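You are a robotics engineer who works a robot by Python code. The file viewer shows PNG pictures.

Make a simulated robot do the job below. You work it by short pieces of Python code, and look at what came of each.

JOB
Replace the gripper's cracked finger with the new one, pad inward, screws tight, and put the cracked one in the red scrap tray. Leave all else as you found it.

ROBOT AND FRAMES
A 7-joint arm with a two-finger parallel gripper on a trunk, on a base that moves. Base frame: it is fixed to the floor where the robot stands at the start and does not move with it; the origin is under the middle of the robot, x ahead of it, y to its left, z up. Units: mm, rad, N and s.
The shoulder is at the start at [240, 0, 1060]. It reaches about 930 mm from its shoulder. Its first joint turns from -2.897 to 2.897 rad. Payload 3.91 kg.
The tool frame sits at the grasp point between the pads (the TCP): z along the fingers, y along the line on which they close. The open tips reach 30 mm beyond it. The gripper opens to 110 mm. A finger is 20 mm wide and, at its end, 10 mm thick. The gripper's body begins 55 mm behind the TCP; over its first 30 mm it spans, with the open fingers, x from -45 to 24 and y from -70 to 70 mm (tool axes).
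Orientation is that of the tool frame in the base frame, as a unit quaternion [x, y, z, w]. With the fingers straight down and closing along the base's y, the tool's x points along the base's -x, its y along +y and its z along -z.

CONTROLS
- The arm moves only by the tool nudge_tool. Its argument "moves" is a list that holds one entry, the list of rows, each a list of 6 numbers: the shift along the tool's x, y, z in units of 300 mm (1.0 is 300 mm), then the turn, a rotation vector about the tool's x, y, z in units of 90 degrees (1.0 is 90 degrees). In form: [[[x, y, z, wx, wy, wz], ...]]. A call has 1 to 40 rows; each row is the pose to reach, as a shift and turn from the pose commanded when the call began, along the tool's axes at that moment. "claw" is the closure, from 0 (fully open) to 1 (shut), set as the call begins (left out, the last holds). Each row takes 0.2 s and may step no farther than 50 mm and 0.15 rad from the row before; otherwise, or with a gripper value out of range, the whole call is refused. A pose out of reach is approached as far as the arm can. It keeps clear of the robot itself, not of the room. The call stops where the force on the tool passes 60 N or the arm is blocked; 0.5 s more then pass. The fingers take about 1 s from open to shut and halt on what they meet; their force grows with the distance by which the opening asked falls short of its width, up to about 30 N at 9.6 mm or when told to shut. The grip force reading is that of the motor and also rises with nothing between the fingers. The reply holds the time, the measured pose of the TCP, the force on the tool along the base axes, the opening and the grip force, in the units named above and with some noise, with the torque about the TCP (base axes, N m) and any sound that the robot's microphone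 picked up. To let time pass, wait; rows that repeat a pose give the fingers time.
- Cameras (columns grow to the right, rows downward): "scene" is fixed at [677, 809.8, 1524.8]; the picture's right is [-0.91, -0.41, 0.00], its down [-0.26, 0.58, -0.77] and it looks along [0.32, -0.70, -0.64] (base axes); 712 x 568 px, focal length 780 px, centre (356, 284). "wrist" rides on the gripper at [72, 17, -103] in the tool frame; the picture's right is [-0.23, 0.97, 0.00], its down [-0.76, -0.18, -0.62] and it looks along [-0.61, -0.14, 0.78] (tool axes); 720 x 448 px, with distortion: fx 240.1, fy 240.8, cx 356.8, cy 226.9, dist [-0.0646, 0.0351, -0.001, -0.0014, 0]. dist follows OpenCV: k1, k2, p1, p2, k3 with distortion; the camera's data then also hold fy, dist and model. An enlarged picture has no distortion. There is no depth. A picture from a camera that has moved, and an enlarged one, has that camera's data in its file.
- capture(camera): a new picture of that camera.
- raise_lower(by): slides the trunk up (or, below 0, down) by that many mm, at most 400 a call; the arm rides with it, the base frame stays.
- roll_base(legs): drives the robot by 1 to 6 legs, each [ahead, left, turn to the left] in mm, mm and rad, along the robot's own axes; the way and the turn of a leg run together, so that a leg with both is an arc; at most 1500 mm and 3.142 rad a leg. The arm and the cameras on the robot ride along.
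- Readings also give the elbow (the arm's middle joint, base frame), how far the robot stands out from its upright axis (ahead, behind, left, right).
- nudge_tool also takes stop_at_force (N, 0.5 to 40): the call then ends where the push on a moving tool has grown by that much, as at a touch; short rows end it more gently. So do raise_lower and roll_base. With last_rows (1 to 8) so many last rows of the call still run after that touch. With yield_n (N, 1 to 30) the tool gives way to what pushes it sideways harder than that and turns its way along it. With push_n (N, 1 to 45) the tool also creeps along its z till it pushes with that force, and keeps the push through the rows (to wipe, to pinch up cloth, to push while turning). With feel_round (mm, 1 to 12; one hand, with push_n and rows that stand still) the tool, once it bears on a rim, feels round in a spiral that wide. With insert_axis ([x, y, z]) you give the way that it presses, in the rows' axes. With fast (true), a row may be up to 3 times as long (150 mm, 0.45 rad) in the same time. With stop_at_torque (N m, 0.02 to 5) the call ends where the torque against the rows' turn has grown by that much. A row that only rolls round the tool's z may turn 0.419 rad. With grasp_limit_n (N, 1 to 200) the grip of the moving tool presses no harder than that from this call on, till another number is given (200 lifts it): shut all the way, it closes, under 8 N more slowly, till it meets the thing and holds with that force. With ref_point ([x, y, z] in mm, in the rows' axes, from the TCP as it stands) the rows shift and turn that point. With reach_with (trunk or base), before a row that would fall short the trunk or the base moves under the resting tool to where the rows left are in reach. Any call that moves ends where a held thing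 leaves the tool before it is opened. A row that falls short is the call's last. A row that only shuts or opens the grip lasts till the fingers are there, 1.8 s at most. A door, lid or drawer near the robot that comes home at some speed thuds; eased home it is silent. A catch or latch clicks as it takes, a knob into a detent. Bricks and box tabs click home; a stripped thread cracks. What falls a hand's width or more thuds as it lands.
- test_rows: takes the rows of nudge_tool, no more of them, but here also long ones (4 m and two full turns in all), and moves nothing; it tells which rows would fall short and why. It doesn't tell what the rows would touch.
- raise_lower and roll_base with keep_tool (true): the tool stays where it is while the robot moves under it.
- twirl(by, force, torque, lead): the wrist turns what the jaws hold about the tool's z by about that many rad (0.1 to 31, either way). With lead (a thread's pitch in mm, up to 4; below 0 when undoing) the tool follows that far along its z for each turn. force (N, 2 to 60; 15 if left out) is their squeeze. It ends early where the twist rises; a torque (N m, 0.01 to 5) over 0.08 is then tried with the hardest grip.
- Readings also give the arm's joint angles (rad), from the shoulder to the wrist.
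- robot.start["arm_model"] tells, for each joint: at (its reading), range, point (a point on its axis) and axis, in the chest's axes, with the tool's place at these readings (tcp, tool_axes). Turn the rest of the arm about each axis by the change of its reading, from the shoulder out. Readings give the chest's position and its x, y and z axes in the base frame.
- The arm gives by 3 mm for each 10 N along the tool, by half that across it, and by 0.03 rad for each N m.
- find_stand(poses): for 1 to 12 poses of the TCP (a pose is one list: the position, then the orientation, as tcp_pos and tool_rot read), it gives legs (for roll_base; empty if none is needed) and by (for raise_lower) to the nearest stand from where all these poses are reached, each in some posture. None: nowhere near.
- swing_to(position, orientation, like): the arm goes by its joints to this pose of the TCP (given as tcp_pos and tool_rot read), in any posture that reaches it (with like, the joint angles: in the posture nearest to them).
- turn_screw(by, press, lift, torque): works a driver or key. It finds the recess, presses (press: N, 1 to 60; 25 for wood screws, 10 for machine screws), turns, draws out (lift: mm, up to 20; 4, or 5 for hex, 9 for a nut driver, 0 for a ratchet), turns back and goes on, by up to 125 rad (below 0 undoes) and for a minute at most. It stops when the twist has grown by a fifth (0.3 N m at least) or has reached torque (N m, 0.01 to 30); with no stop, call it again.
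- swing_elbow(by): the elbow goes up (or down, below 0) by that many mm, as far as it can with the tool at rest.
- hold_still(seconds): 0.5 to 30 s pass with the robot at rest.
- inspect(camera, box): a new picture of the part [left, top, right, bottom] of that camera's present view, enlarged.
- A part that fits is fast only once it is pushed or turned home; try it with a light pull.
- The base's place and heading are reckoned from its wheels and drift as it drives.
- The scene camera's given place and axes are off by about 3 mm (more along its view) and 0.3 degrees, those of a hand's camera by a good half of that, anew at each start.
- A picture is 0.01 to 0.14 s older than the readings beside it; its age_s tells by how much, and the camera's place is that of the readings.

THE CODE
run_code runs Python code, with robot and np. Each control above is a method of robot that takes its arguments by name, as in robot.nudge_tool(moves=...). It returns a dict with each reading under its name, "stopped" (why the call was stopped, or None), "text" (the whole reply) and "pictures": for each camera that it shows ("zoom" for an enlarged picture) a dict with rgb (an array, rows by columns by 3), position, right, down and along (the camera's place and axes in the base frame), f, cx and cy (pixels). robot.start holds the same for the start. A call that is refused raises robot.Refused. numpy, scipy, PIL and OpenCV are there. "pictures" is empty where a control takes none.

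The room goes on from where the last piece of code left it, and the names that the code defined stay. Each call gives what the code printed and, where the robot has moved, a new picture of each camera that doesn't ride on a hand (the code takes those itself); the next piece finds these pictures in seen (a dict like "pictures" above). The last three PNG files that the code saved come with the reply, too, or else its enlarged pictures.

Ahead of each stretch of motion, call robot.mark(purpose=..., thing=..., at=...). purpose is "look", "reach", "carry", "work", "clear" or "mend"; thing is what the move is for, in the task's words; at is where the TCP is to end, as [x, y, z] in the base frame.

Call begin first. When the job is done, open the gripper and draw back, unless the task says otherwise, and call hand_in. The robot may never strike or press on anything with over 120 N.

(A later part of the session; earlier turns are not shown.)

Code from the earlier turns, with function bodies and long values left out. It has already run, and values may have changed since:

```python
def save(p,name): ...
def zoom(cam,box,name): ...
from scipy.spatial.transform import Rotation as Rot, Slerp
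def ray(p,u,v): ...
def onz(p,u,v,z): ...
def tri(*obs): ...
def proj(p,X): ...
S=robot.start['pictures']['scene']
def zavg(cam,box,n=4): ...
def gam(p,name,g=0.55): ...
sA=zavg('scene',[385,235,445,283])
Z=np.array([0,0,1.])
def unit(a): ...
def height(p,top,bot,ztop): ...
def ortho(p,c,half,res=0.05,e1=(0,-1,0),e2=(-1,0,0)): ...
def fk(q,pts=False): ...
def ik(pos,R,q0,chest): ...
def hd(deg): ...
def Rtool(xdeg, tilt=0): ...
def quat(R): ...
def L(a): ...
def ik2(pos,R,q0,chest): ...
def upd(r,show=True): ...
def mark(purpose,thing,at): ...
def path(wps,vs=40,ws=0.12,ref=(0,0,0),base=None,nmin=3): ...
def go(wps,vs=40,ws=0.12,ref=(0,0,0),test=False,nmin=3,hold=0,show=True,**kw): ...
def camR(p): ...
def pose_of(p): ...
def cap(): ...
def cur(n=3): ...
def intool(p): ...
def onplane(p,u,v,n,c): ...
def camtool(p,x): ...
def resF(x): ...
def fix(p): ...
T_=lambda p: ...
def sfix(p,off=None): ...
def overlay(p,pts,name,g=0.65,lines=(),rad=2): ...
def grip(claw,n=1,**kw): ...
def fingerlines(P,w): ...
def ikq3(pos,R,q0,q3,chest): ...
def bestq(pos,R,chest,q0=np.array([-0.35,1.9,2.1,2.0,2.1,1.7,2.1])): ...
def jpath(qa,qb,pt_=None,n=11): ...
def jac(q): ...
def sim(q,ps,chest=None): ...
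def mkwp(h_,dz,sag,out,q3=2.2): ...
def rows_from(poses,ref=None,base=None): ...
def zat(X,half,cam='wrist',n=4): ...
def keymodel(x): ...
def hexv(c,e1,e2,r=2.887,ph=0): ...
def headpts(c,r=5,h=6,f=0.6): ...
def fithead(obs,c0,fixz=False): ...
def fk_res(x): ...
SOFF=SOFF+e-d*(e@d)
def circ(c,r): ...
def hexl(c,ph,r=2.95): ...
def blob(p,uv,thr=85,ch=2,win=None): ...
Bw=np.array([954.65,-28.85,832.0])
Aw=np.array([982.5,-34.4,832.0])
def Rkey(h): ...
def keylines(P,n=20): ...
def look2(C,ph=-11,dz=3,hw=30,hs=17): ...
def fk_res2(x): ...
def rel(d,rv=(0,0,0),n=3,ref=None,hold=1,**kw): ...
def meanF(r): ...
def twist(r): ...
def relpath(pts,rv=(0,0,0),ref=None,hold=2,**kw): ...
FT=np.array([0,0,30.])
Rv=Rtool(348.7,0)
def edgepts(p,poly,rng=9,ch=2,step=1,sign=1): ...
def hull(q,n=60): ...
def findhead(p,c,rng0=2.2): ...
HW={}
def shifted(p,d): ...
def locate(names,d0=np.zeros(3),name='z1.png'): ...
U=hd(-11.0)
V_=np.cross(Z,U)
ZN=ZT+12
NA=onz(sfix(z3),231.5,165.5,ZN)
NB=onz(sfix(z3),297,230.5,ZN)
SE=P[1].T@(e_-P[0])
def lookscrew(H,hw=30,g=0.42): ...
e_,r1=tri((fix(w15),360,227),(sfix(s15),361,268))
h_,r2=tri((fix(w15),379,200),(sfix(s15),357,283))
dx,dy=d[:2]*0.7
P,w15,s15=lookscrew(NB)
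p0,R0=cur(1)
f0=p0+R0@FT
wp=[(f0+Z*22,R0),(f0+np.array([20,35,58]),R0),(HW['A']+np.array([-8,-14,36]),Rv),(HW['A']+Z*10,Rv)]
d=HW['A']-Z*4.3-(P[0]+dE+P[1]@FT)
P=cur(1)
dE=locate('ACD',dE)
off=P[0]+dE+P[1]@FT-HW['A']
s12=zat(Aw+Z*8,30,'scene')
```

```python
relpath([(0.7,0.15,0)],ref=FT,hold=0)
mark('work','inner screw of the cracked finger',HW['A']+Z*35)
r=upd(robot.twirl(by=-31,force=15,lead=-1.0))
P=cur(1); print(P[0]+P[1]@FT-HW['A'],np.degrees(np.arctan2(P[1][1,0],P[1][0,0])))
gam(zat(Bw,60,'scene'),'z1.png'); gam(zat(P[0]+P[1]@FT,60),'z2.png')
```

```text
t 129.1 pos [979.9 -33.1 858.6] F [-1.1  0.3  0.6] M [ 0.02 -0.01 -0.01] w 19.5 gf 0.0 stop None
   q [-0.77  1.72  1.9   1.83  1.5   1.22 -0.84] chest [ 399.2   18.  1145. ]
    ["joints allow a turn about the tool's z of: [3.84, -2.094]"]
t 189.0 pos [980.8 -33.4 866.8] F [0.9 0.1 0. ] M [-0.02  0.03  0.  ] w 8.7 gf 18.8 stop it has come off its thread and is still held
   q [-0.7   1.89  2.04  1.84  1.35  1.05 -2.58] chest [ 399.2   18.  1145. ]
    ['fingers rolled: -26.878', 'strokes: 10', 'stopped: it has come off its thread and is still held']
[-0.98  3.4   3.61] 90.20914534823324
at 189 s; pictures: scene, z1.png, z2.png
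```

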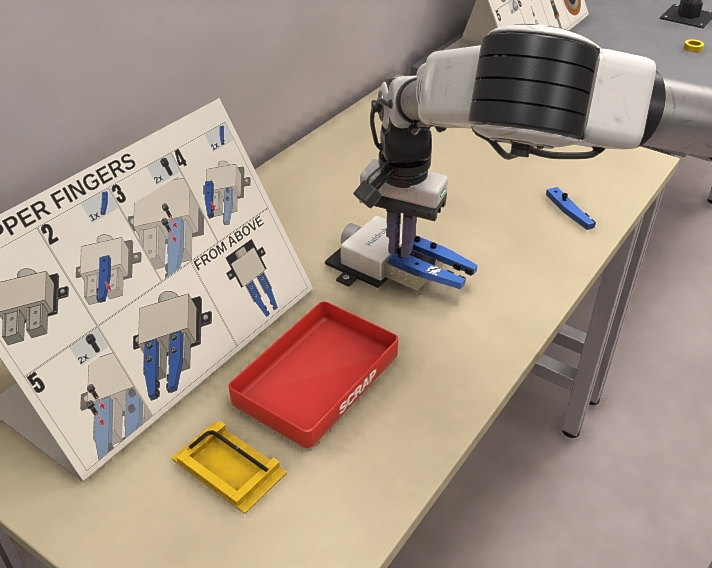

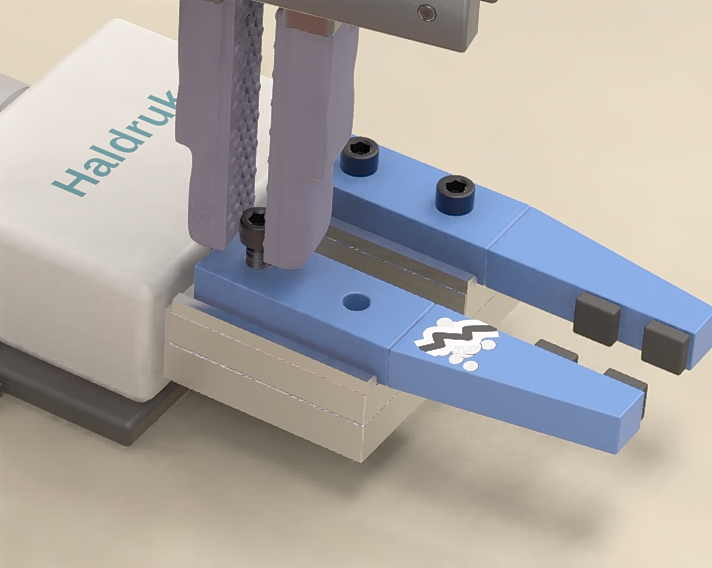

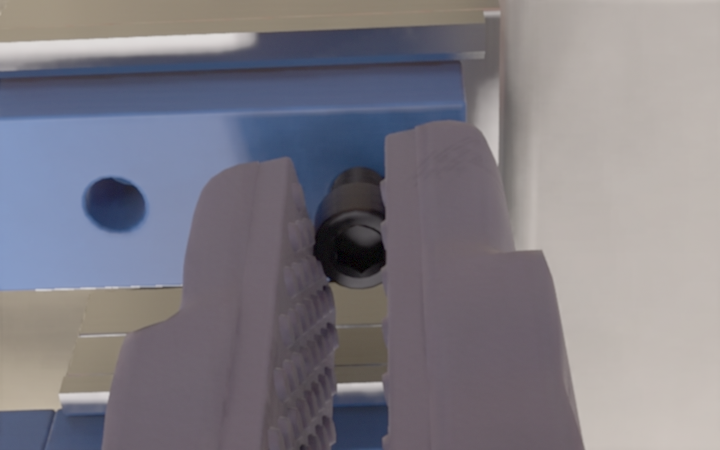

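```python
sN=zat((NA+NB)/2,22,'scene'); overlay(sfix(sN),[NA,NB],'z3.png',0.55)
p0,R0=cur(1); f0=p0+R0@FT; Rn=Rtool(335,0)
mark('carry','inner screw to the new finger',NA+Z*36)
lift=[(p0+Z*z,R0) for z in (1.5,4,7,11,16)]
wp=[(f0+Z*28,R0),(f0+np.array([-25,-45,56]),Rtool(75)),(NA+np.array([8,16,62]),Rtool(340)),(NA+np.array([0,0.6,27]),Rn)]
ps=lift+path(wp,32,0.145,FT,base=lift[-1]); rows=rows_from(ps); r=upd(robot.nudge_tool(moves=[rows+rows[-1:]]))
P,w15,s15=lookscrew(NA); print(P[0]+P[1]@SE-NA)
```

```text
t 194.3 pos [ 823.7 -357.6  848.6] F [-0.4 -0.6  0.2] M [0.02 0.01 0.01] w 8.7 gf 19.3 stop None
   q [ 0.01  1.69  1.91  1.78  1.52  1.21 -1.33] chest [ 399.2   18.  1144.8]
    ["joints allow a turn about the tool's z of: [4.189, -1.92]"]
[ 2.84 -1.77  8.34]
at 194 s; pictures: scene, z3.png, z1.png, z2.png
```

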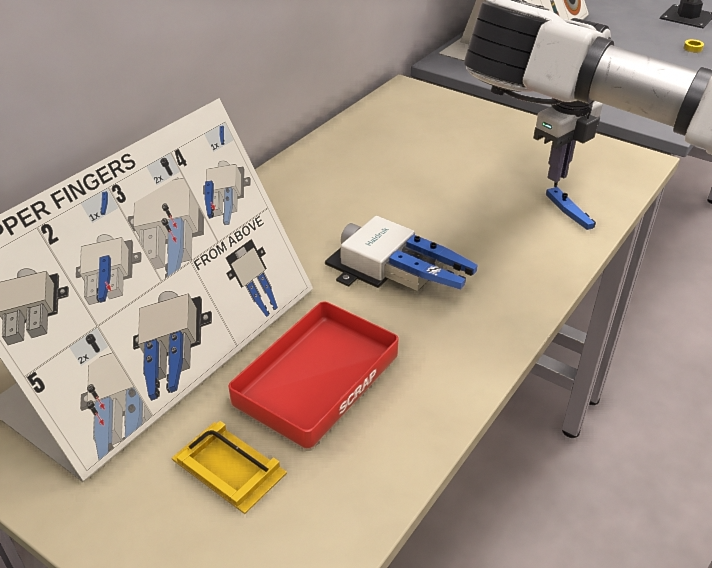

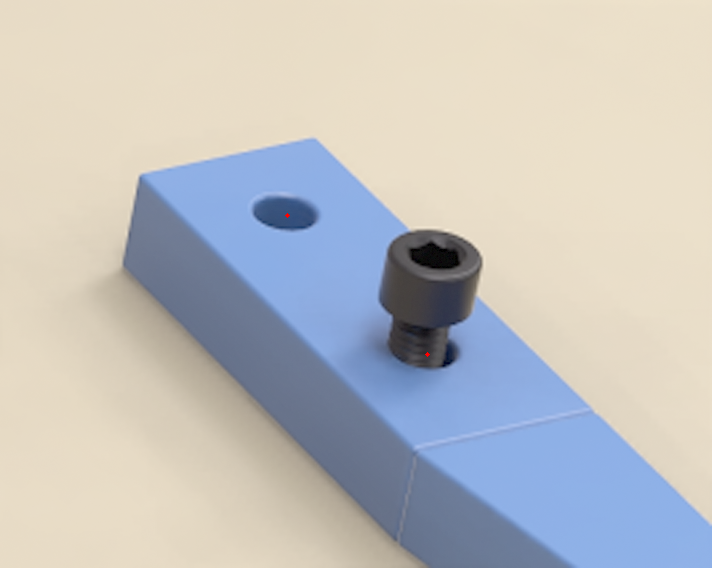

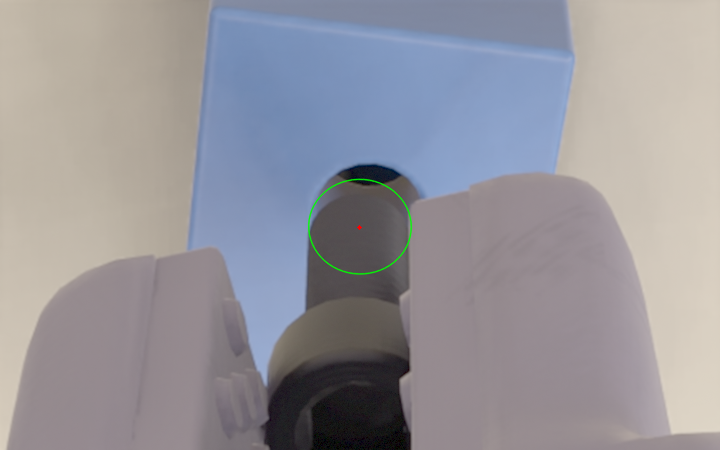

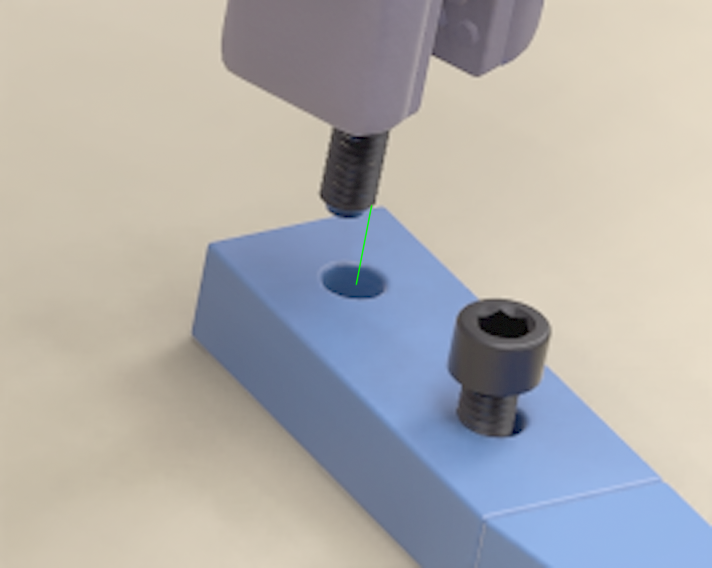

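```python
e_,r1=tri((fix(w15),359,238),(sfix(s15),349,197)); h_,r2=tri((fix(w15),368,218),(sfix(s15),354,280)); d=h_-e_; print(d,r1,r2)
d=d+Z*2.8; d[:2]*=0.88
r=relpath([d*(0.6,0.6,0.3),d*(1,1,0.65),d*(1,1,0.9),d],ref=FT,hold=1,stop_at_force=3)
P,w15,s15=lookscrew(NA)
```

```text
[-2.51  1.5  -8.88] [0.01, 0.01] [0.14, 0.14]
t 195.4 pos [ 821.7 -356.7  842.3] F [-0.9 -0.2 -0.2] M [0.   0.02 0.03] w 8.7 gf 18.7 stop None
   q [ 0.01  1.68  1.92  1.79  1.53  1.21 -1.34] chest [ 399.2   17.9 1144.8]
    ["joints allow a turn about the tool's z of: [4.189, -1.92]"]
at 195 s; pictures: scene, z1.png, z2.png
```

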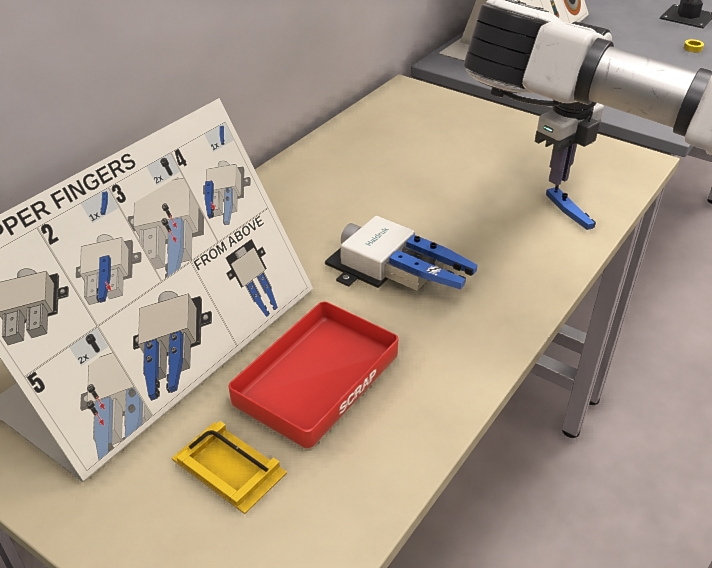

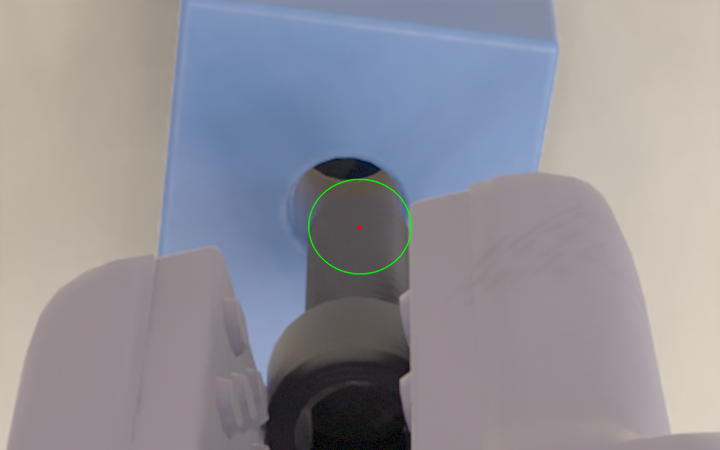

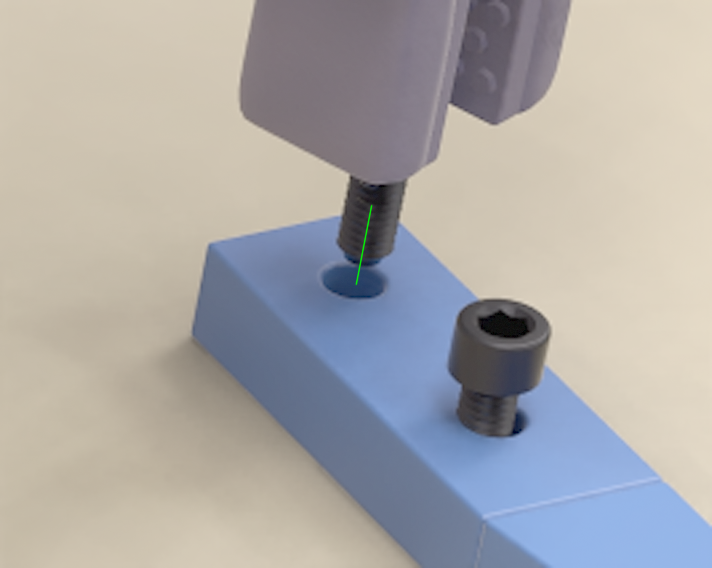

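```python
e_,r1=tri((fix(w15),359,238),(sfix(s15),366,245)); h_,r2=tri((fix(w15),346,212),(sfix(s15),354,280)); d=h_-e_; print(d,r1,r2)
dx,dy=d[:2]*0.7
r=relpath([(dx*0.7,dy*0.7,-0.5),(dx,dy,-1.5)]+[(dx,dy,-z) for z in np.linspace(2.7,-d[2]+10.6,9)],ref=FT,hold=2,stop_at_force=3)
P,w15,s15=lookscrew(NA); print(P[0]+P[1]@SE-NA)
sC=zat(Bw-20*U,55,'scene'); overlay(sfix(sC),[HW['A']-6*Z,HW['B']-6*Z],'z3.png',0.7)
```

```text
[ 0.35  0.81 -4.02] [0.92, 0.92] [1.01, 1.01]
t 198.2 pos [ 822.4 -356.7  829.3] F [-0.3 -0.4 -0.8] M [0.   0.   0.03] w 8.7 gf 19.0 stop None
   q [ 0.01  1.67  1.94  1.78  1.55  1.19 -1.35] chest [ 399.1   18.  1144.8]
    ['mean force: [0.45, 0.01, 0.42]', "joints allow a turn about the tool's z of: [4.189, -1.92]"]
[ -0.52  -1.04 -10.02]
at 198 s; pictures: scene, z1.png, z2.png, z3.png
```

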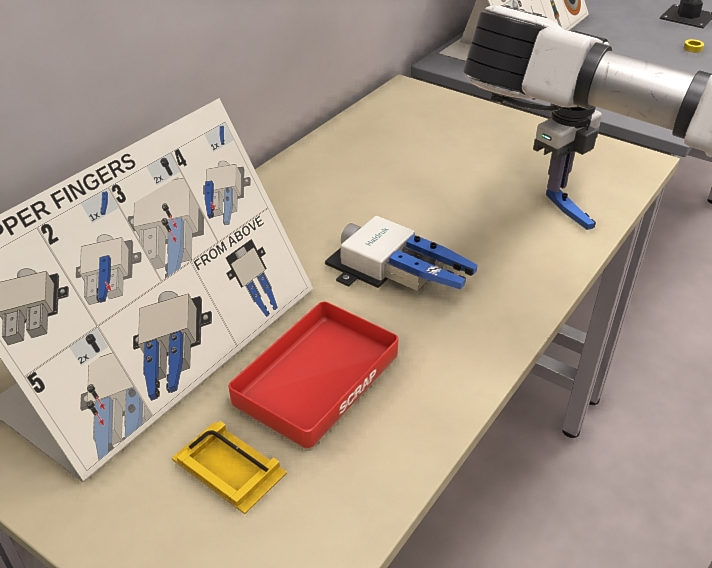

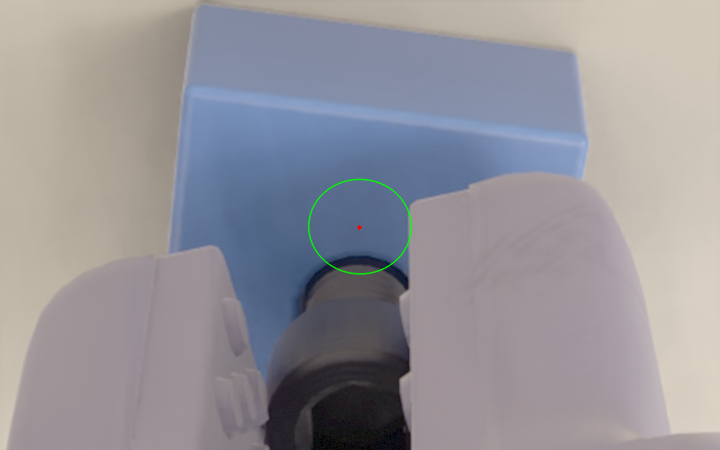

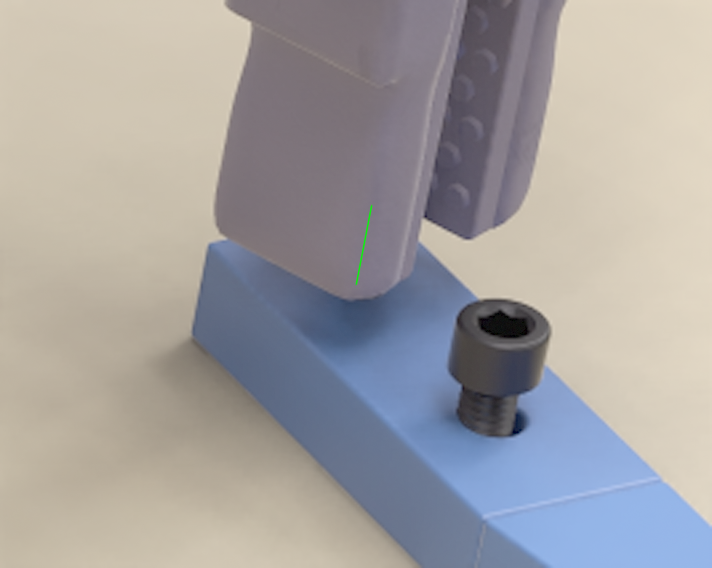

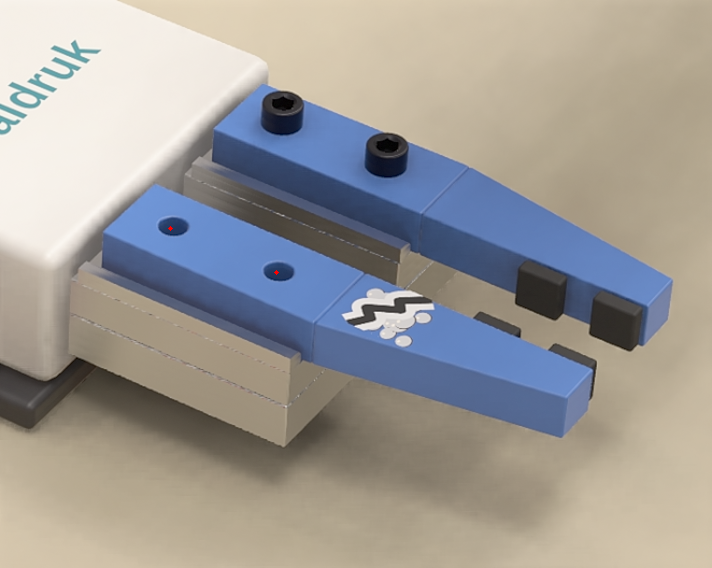

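```python
mark('clear','inner screw',NA+Z*70)
grip(1-17/110,1)
p0,R0=cur(1); f0=p0+R0@FT
GC=HW['A']-36*U; GC[2]=819.3; Rv=Rtool(349,0)
wp=[(f0+Z*24,R0),(f0+np.array([15,35,58]),R0),(GC+np.array([-6,-14,45]),Rv),(GC+Z*17,Rv)]
mark('reach','cracked finger',GC+Z*30)
go(wp,vs=36,ws=0.12,ref=FT,hold=1,claw=1-34/110)
P=cur(1); dE=locate('CD'); print('fingertip - grasp',P[0]+dE+P[1]@FT-GC,np.degrees(Rot.from_matrix(P[1]@Rv.T).as_rotvec()))
s12=zat(GC+Z*15,35,'scene'); overlay(sfix(s12),[],'z2.png',0.6,lines=fingerlines((P[0]+dE,P[1]),34))
overlay(shifted(fix(zat(GC+Z*7+10*U,80)),dE),[HW['A']-6*Z,HW['B']-6*Z],'z3.png')
```

```text
t 199.0 pos [ 822.4 -356.7  829.3] F [-0.6 -1.1 -0.3] M [-0.03 -0.03 -0.01] w 16.3 gf 0.0 stop None
   q [ 0.01  1.67  1.94  1.78  1.55  1.19 -1.35] chest [ 399.2   18.  1144.8]
    ['mean force: [-0.04, -0.27, -0.3]', "joints allow a turn about the tool's z of: [4.189, -1.92]"]
t 202.3 pos [948.4 -27.4 867.3] F [ 0.2 -0.3  0. ] M [-0.01  0.01  0.  ] w 33.4 gf 0.1 stop None
   q [-0.82  1.79  1.92  1.96  1.49  1.17 -0.9 ] chest [ 398.3   18.9 1146.4]
    ["joints allow a turn about the tool's z of: [3.84, -2.094]"]
locate [ 0.97 -0.95  1.01] [(0.09, np.float64(0.04)), (0.08, np.float64(0.03))]
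fingertip - grasp [ 2.36 -0.12 19.05] [-0.17  0.02 -0.08]
at 202 s; pictures: scene, z1.png, z2.png, z3.png
```

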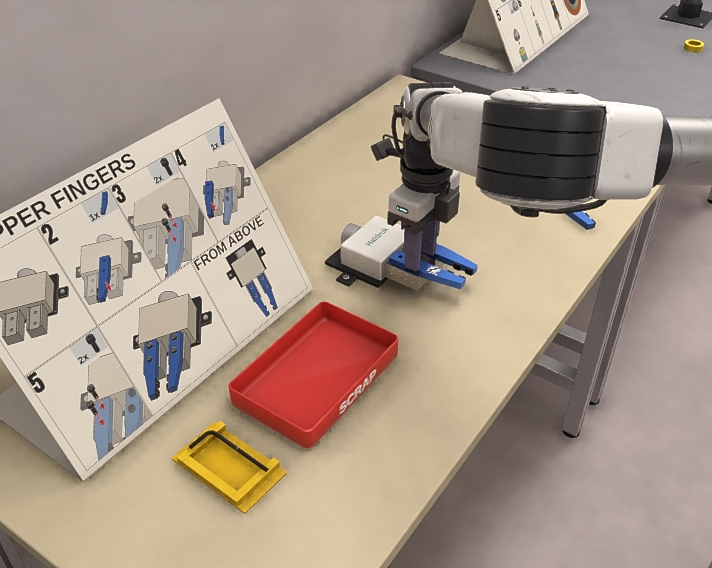

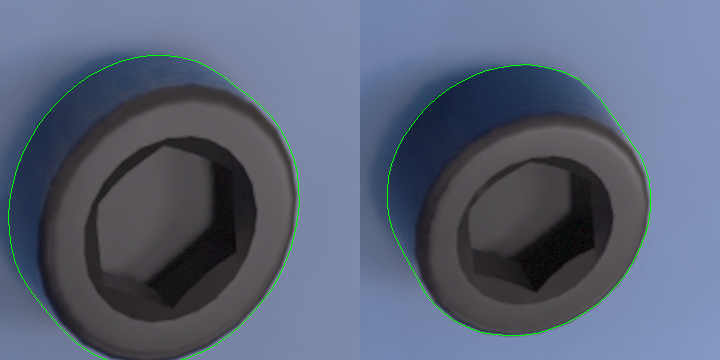

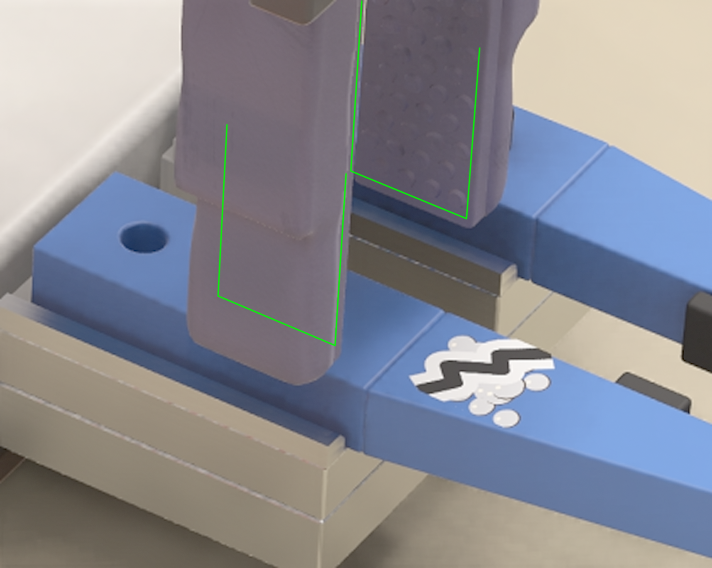

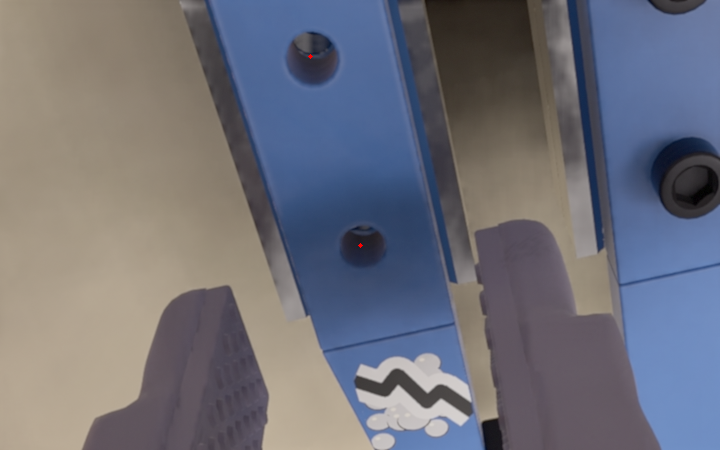

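```python
cs=np.array([onz(sfix(S),u,v,807.5) for u,v in ((325,301),(399,337),(311,437),(229,385))]); print(cs,cs.mean(0))
d=GC+Z*0.4-(P[0]+dE+P[1]@FT); d[:2]*=0.8
r=relpath([d*(0.5,0.5,0.15),d*(1,1,0.4),d*(1,1,0.65),d*(1,1,0.87),d],ref=FT,hold=0,stop_at_force=4)
if not r['stopped']: grip(1.0,2)
P=cur(1); dE=locate('CD',dE); print('fingertip - grasp',P[0]+dE+P[1]@FT-GC)
s12=zat(GC+Z*15,35,'scene'); overlay(sfix(s12),[],'z2.png',0.6); SREF=s12
WREF=zavg('wrist',[260,70,440,182]); gam(WREF,'z3.png',0.6)
```

```text
[[1048.52   79.56  807.5 ]
 [ 927.36  104.63  807.5 ]
 [ 957.81  302.23  807.5 ]
 [1087.21  271.13  807.5 ]] [1005.22  189.39  807.5 ]
t 203.6 pos [947.  -26.4 849.2] F [ 0.1 -0.1 -0.2] M [-0.01 -0.01 -0.03] w 33.4 gf 0.0 stop None
   q [-0.81  1.76  1.96  1.96  1.53  1.14 -0.91] chest [ 398.2   18.9 1146.4]
    ["joints allow a turn about the tool's z of: [3.84, -2.094]"]
t 204.6 pos [946.3 -26.9 848.9] F [ 1.2 -2.6  0. ] M [-0.01  0.04  0.03] w 31.9 gf 29.9 stop None
   q [-0.81  1.76  1.96  1.96  1.53  1.14 -0.91] chest [ 398.4   18.7 1146.4]
    ['mean force: [0.41, -1.21, -0.23]', "joints allow a turn about the tool's z of: [3.84, -2.094]"]
locate [ 0.42 -0.7   1.15] [(0.08, np.float64(0.04)), (0.08, np.float64(0.03))]
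fingertip - grasp [ 0.57 -0.41 -0.49]
at 205 s; pictures: scene, z1.png, z2.png, z3.png
```

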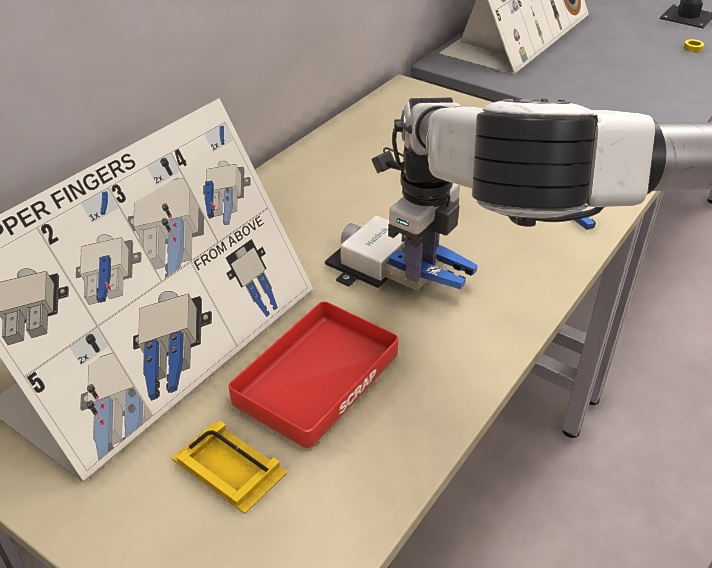

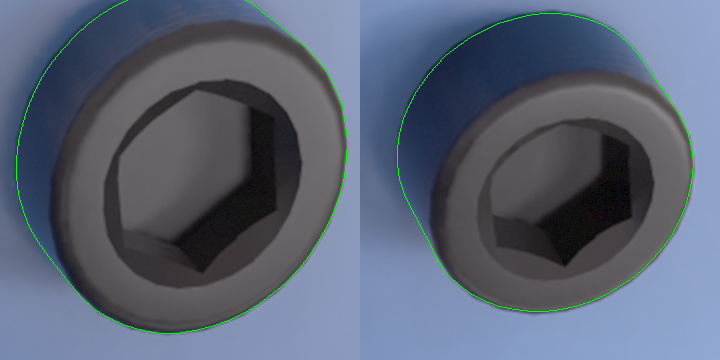

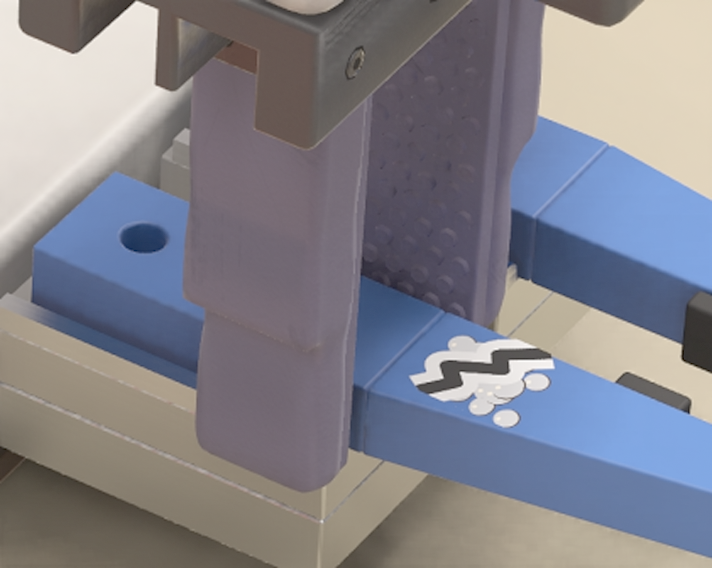

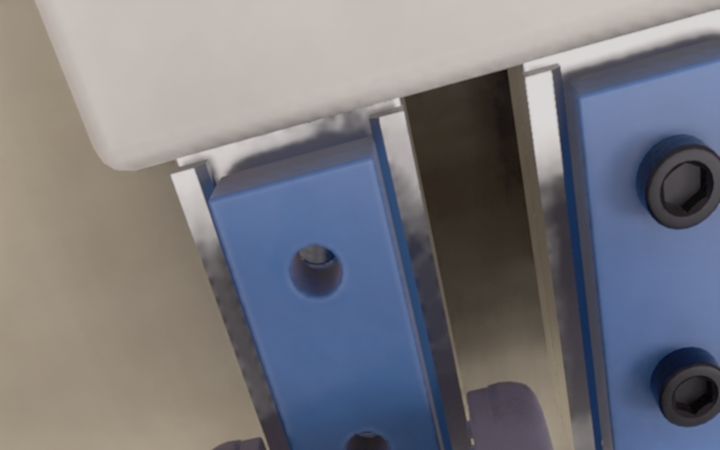

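```python
WR=shifted(fix(WREF),dE)
for a,b in (((sfix(sA),19,323),(WR,194,169)),((sfix(sA),7,335),(WR,171,175)),((sfix(sA),216,141),(WR,526,76)),((sfix(sA),232,128),(WR,552,70))):
    X,e=tri(a,b); q=X-HW['A']; print(round(q@U,1),round(q@V_,1),round(X[2],1),e)
for uv in ((210,199),(371,158)):
    q=onz(WR,*uv,826)-HW['A']; print('finger corner',round(q@U,1),round(q@V_,1))
print('thickness',height(WR,(371,158),(370,138),826),height(sfix(sA),(437,432),(433,505),826),height(sfix(sN),(141,177),(124,264),790.5))
```

```text
14.0 13.2 818.1 [0.16, 0.16]
13.9 16.4 818.2 [0.01, 0.01]
14.4 -31.9 818.2 [0.11, 0.11]
14.2 -35.3 818.2 [0.2, 0.2]
finger corner 11.4 10.6
finger corner 11.4 -10.8
thickness (np.float64(11.65), np.float64(1.7)) (np.float64(11.25), np.float64(0.9)) (np.float64(11.05), np.float64(1.0))
at 205 s; pictures: none, as the robot has not moved
```

```python
mark('mend','cracked finger',GC+Z*32)
relpath([(0,0,0),(0,0,0),(0,0,0.3),(0,0,1.4),(0,0,2.4)],ref=FT,hold=0,claw=1-36/110)
grip(1.0,2)
P=cur(1); dE=locate('CD',dE); print('fingertip - grasp',P[0]+dE+P[1]@FT-GC)
s12=zat(GC+Z*15,35,'scene'); overlay(sfix(s12),[],'z2.png',0.6); SREF=s12
WREF=zavg('wrist',[260,70,440,182]); gam(WREF,'z3.png',0.6)
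```

```text
t 206.6 pos [945.9 -26.2 851.7] F [1.1 0.  0.4] M [-0.03 -0.04 -0.02] w 35.8 gf 0.1 stop None
   q [-0.81  1.76  1.96  1.96  1.52  1.15 -0.92] chest [ 398.3   18.9 1146.4]
    ["joints allow a turn about the tool's z of: [3.84, -2.094]"]
t 207.8 pos [945.8 -26.2 851.8] F [-0.2 -0.8  0.5] M [ 0.01 -0.01  0.02] w 21.3 gf 29.2 stop None
   q [-0.81  1.76  1.96  1.96  1.52  1.15 -0.92] chest [ 398.3   18.9 1146.4]
    ['mean force: [0.07, 0.03, 0.13]', "joints allow a turn about the tool's z of: [3.84, -2.094]"]
locate [ 1.76 -1.62  2.24] [(0.09, np.float64(0.04)), (0.09, np.float64(0.03))]
fingertip - grasp [-1.13 -0.15  1.91]
at 208 s; pictures: scene, z1.png, z2.png, z3.png
```

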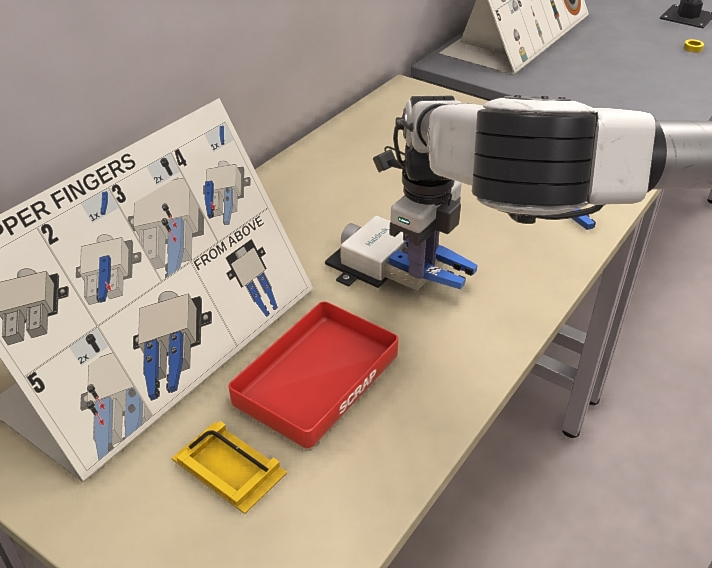

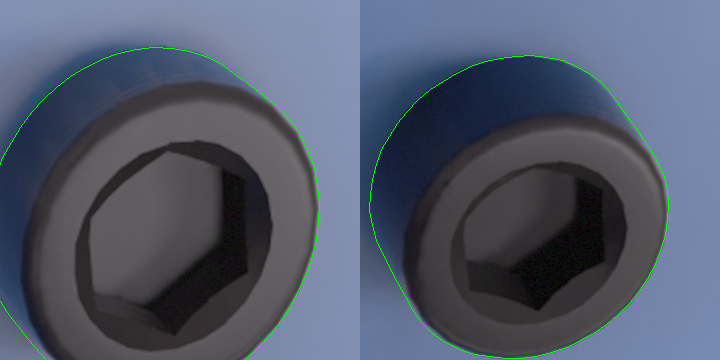

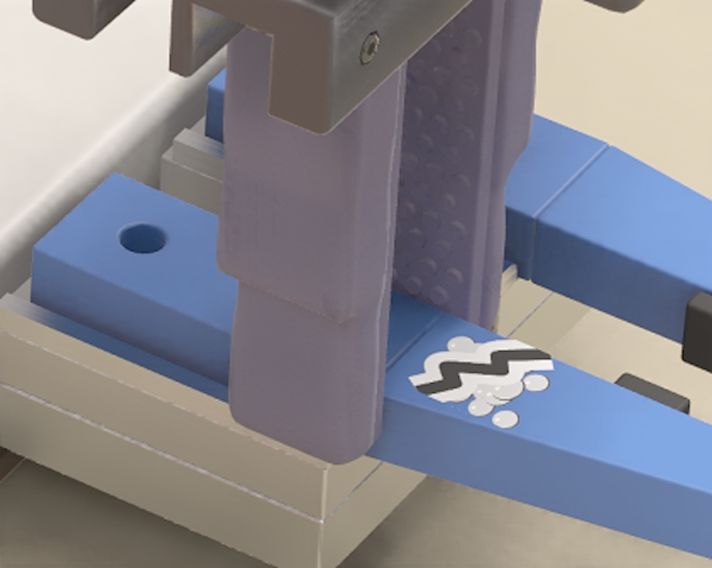

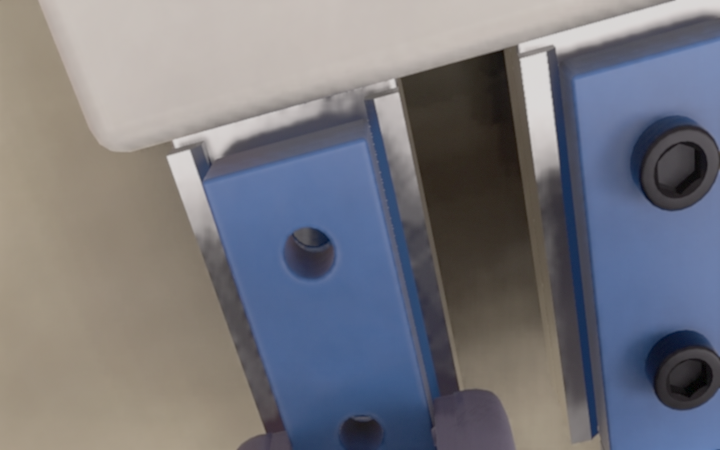

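```python
p0,R0=cur(1); f0=p0+R0@FT; Rt=Rtool(45); TC=np.array([1005,186,0])+9*hd(45)
wp=[(f0+Z*14,R0),(f0+np.array([2,14,32]),R0),(TC+np.array([-6,-20,846]),Rt),(TC+Z*825,Rt),(TC+Z*799,Rt)]
mark('carry','cracked finger to the red scrap tray',TC+Z*819)
go(wp,vs=28,ws=0.14,ref=FT)
r=relpath([(0,0,-z) for z in (2.5,5,7,8.5,10,11,12,13,14,15)],ref=FT,hold=0,stop_at_force=2.5)
P=cur(1); print(P[0]+P[1]@FT)
gam(zat(TC+Z*790,100,'scene'),'z1.png',0.8)
sE=zat(Bw-14*Z+10*U,30,'scene'); gam(sE,'z2.png',0.8)
```

```text
t 211.1 pos [1013.9  192.4  829.7] F [-0.2  0.6 -0.2] M [0.01 0.01 0.01] w 21.3 gf 29.9 stop None
   q [-1.04  1.72  2.03  1.58  1.4   1.12 -1.25] chest [ 398.2   18.9 1146.4]
    ["joints allow a turn about the tool's z of: [4.189, -1.745]"]
t 213.2 pos [1010.8  191.5  819.3] F [-0.2  0.   0.5] M [-0.08  0.07 -0.03] w 21.3 gf 30.4 stop stopped in row 8: the force on the tool changed by as much as was asked; the commanded pose now lies on the row's line, as far along as the tool got
   q [-1.04  1.71  2.04  1.58  1.41  1.1  -1.25] chest [ 398.2   18.9 1146.4]
    ["joints allow a turn about the tool's z of: [4.189, -1.745]", "stopped in row 8: the force on the tool changed by as much as was asked; the commanded pose now lies on the row's line, as far along as the tool got"]
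[1010.4   193.52  789.11]
at 213 s; pictures: scene, z1.png, z2.png
```

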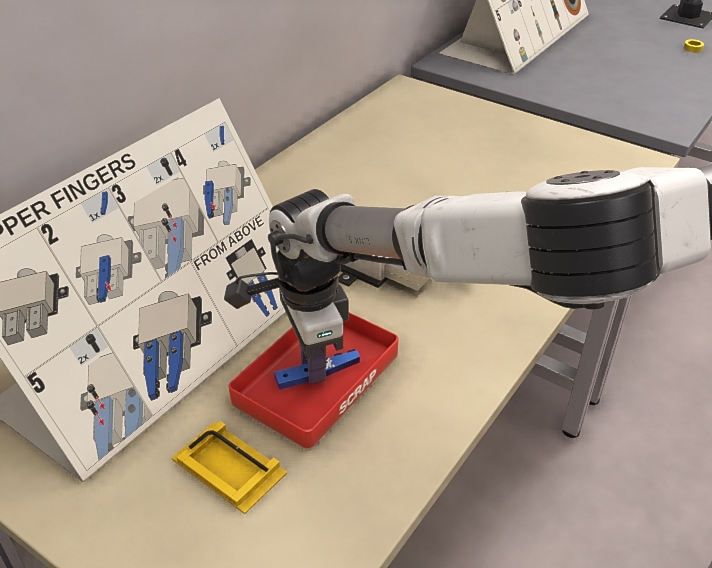

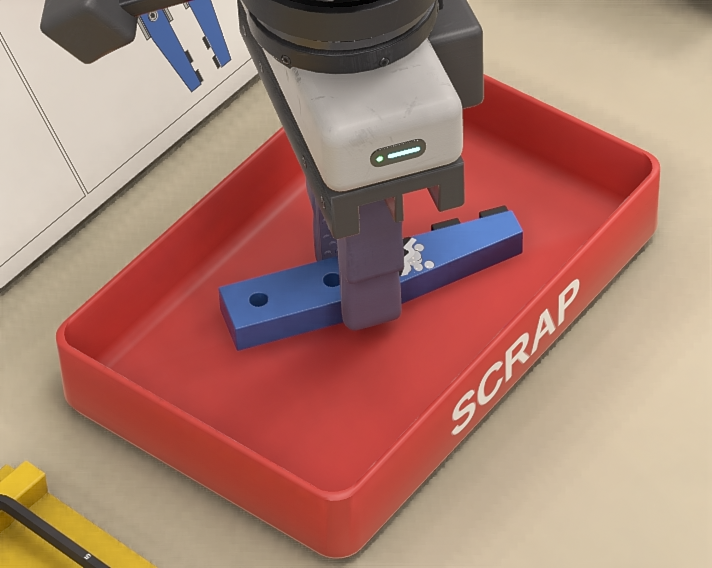

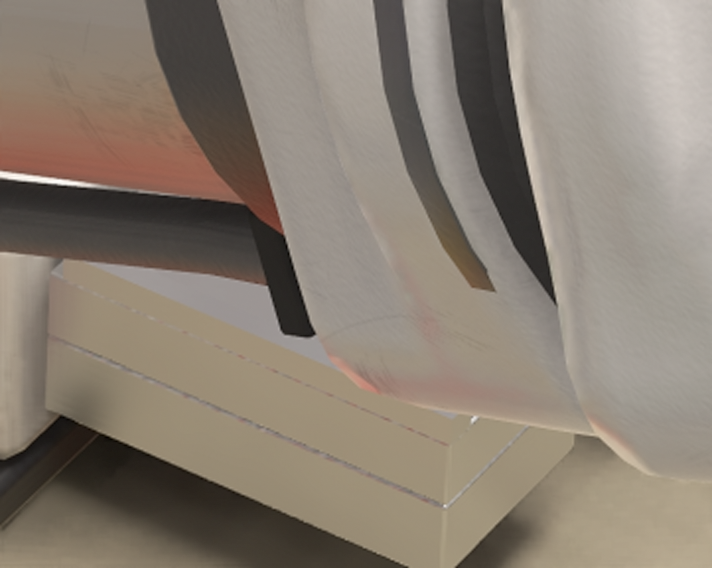

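```python
mark('clear','cracked finger',TC+Z*880)
grip(1-36/110,1)
p0,R0=cur(1); f0=p0+R0@FT
UN=hd(-46); Rn=Rtool(314); GN=NA-36*UN; GN[2]=ZN-4.8
wp=[(f0+Z*35,R0),(f0+np.array([-15,-45,78]),Rtool(38)),(GN+np.array([60,150,90]),Rtool(335)),(GN+np.array([3,8,52]),Rn),(GN+Z*24,Rn)]
mark('reach','new finger',GN+Z*30)
go(wp,vs=45,ws=0.14,ref=FT,hold=1)
P=cur(1); print(P[0]+P[1]@FT-GN)
w16=zat((NA+NB)/2,90); gam(w16,'z1.png',0.6)
s16=zat(GN+Z*15,35,'scene'); overlay(sfix(s16),[],'z2.png',0.6,lines=fingerlines(P,36))
sE=zat(Bw-14*Z+10*U,30,'scene'); overlay(sfix(sE),[HW['A']-18*Z,HW['B']-18*Z],'z3.png',0.9)
```

```text
t 213.9 pos [1010.8  191.5  819.3] F [0.3 0.6 0. ] M [-0.05  0.   -0.02] w 36.2 gf 0.1 stop None
   q [-1.04  1.71  2.04  1.58  1.41  1.1  -1.25] chest [ 398.3   18.9 1146.4]
    ['mean force: [-0.27, -0.07, -0.41]', "joints allow a turn about the tool's z of: [4.189, -1.745]"]
t 217.8 pos [ 800.5 -332.9  838.6] F [0.5 0.4 0.2] M [-0.02 -0.01  0.03] w 36.2 gf 0.0 stop None
   q [-0.04  1.7   1.94  1.9   1.57  1.19 -1.05] chest [ 398.2   18.9 1146.4]
    ["joints allow a turn about the tool's z of: [4.014, -1.92]"]
[ 3.19 -3.6  23.14]
at 218 s; pictures: scene, z1.png, z2.png, z3.png
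```

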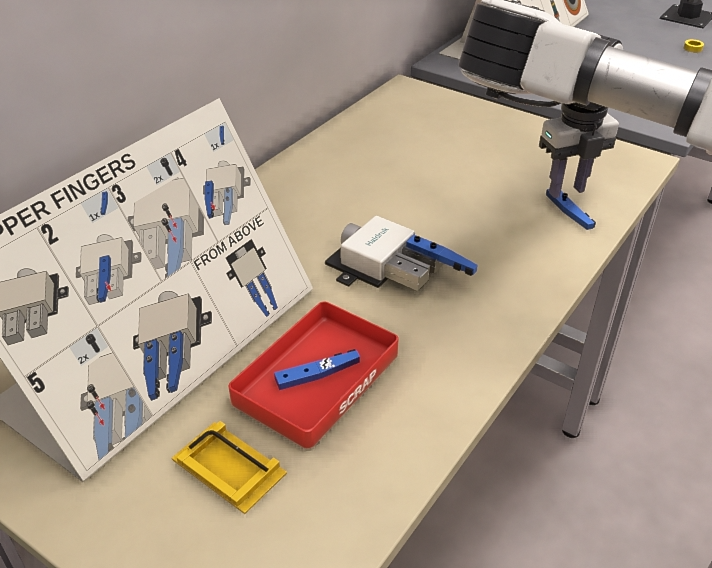

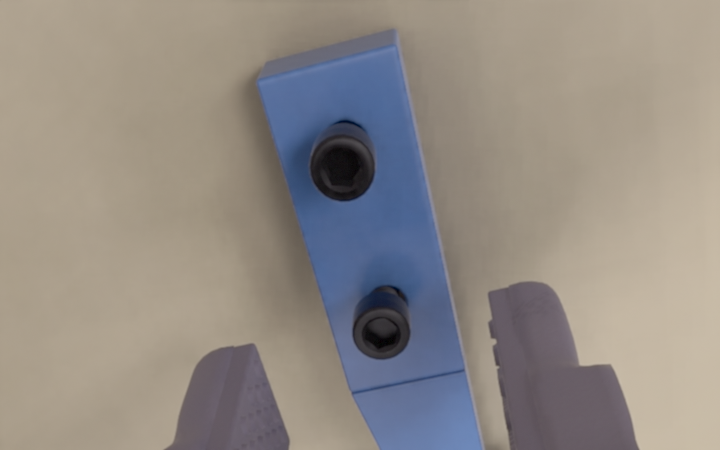

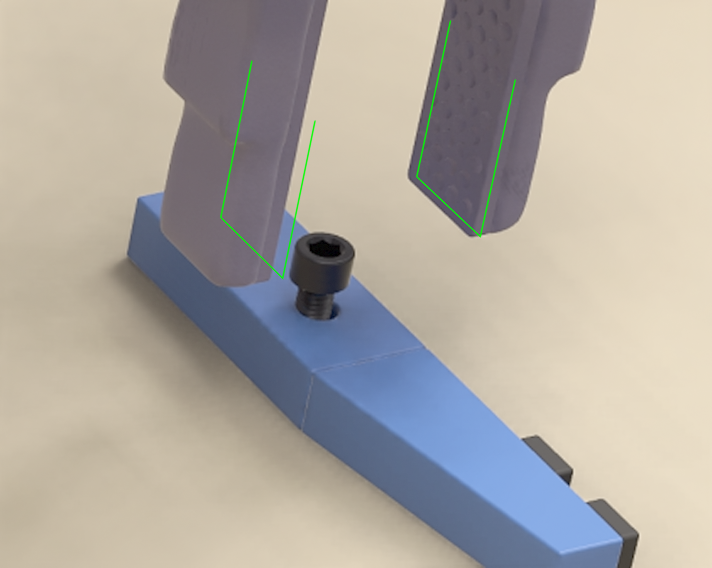

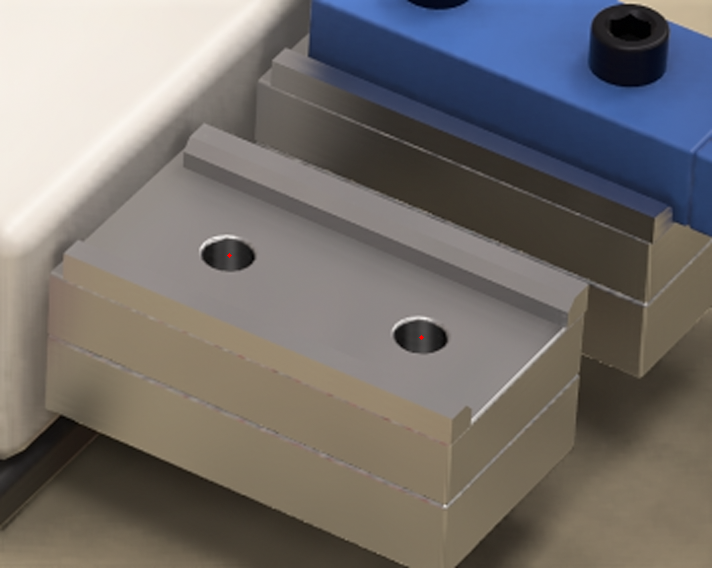

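```python
Xc=P[0]+P[1]@np.array([-9.6,18.7,30]); o,d=ray(sfix(s16),471,236); e=Xc-o; off=SOFF+e-d*(e@d); print(off-SOFF)
print(tri((fix(w16),352,393),(sfix(s16,off),313,373)),tri((fix(w16),466,371),(sfix(s16,off),424,347)),tri((fix(w16),258,80),(sfix(s16,off),138,198)))
print('old finger length',np.linalg.norm(onz(sfix(sA),50,272,826)-onz(sfix(sA),437,432,826)),np.linalg.norm(onz(sfix(sA),143,182,826)-onz(sfix(sA),528,343,826)))
for z in (789,790,791,792):
    c=[onz(fix(w16),u,v,z) for u,v in ((258,80),(397,46),(352,393),(466,371))]
    a=(c[0]+c[1])/2;b=(c[2]+c[3])/2; print(z,round(np.linalg.norm(a-b),2),round(np.linalg.norm(c[0]-c[1]),2),round(np.degrees(np.arctan2(*(a-b)[1::-1])),2),a,b)
print(np.degrees(np.arctan2(P[1][1,0],P[1][0,0])),P[1][:,2].tolist(),P[0]+P[1]@FT)
```

```text
[-1.42 -0.29  0.24]
(array([ 798.85, -318.04,  790.48]), [0.07, 0.07]) (array([ 783.51, -333.05,  790.71]), [0.43, 0.43]) (array([ 837.79, -358.32,  790.48]), [0.05, 0.05])
old finger length 55.23788078081595 55.81998780291419
789 56.64 21.85 -45.81 [ 829.91 -365.43  789.  ] [ 790.42 -324.82  789.  ]
790 56.28 21.71 -45.81 [ 829.96 -365.66  790.  ] [ 790.73 -325.3   790.  ]
791 55.92 21.57 -45.81 [ 830.01 -365.88  791.  ] [ 791.04 -325.78  791.  ]
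792 55.55 21.43 -45.81 [ 830.07 -366.1   792.  ] [ 791.35 -326.27  792.  ]
-45.83189741831041 [0.004277411429144701, 0.003189784697307993, -0.9999857644111992] [ 801.13 -334.11  808.84]
at 218 s; pictures: none, as the robot has not moved
```

```python
UN=hd(-45.8); GN=np.array([830.0,-365.8,785.6])-46.3*UN
d=GN-(P[0]+P[1]@FT); print(d); d[:2]*=0.9
r=relpath([d*(0.5,0.5,0.13),d*(1,1,0.38),d*(1,1,0.65),d*(1,1,0.87),d],ref=FT,hold=1,stop_at_force=4)
P=cur(1)
w17=zavg('wrist',[260,70,500,220]); gam(w17,'z1.png',0.6)
s17=zat(GN+Z*10,35,'scene'); overlay(sfix(s17),[],'z2.png',0.6,lines=fingerlines(P,36))
```

```text
[ -3.4    1.51 -23.24]
t 219.3 pos [ 797.  -331.2  815. ] F [-0.4 -0.8  0.1] M [ 0.   -0.03  0.01] w 36.2 gf 0.0 stop None
   q [-0.03  1.67  1.98  1.9   1.61  1.16 -1.07] chest [ 398.3   18.9 1146.4]
    ["joints allow a turn about the tool's z of: [4.014, -1.92]"]
at 219 s; pictures: scene, z1.png, z2.png
```

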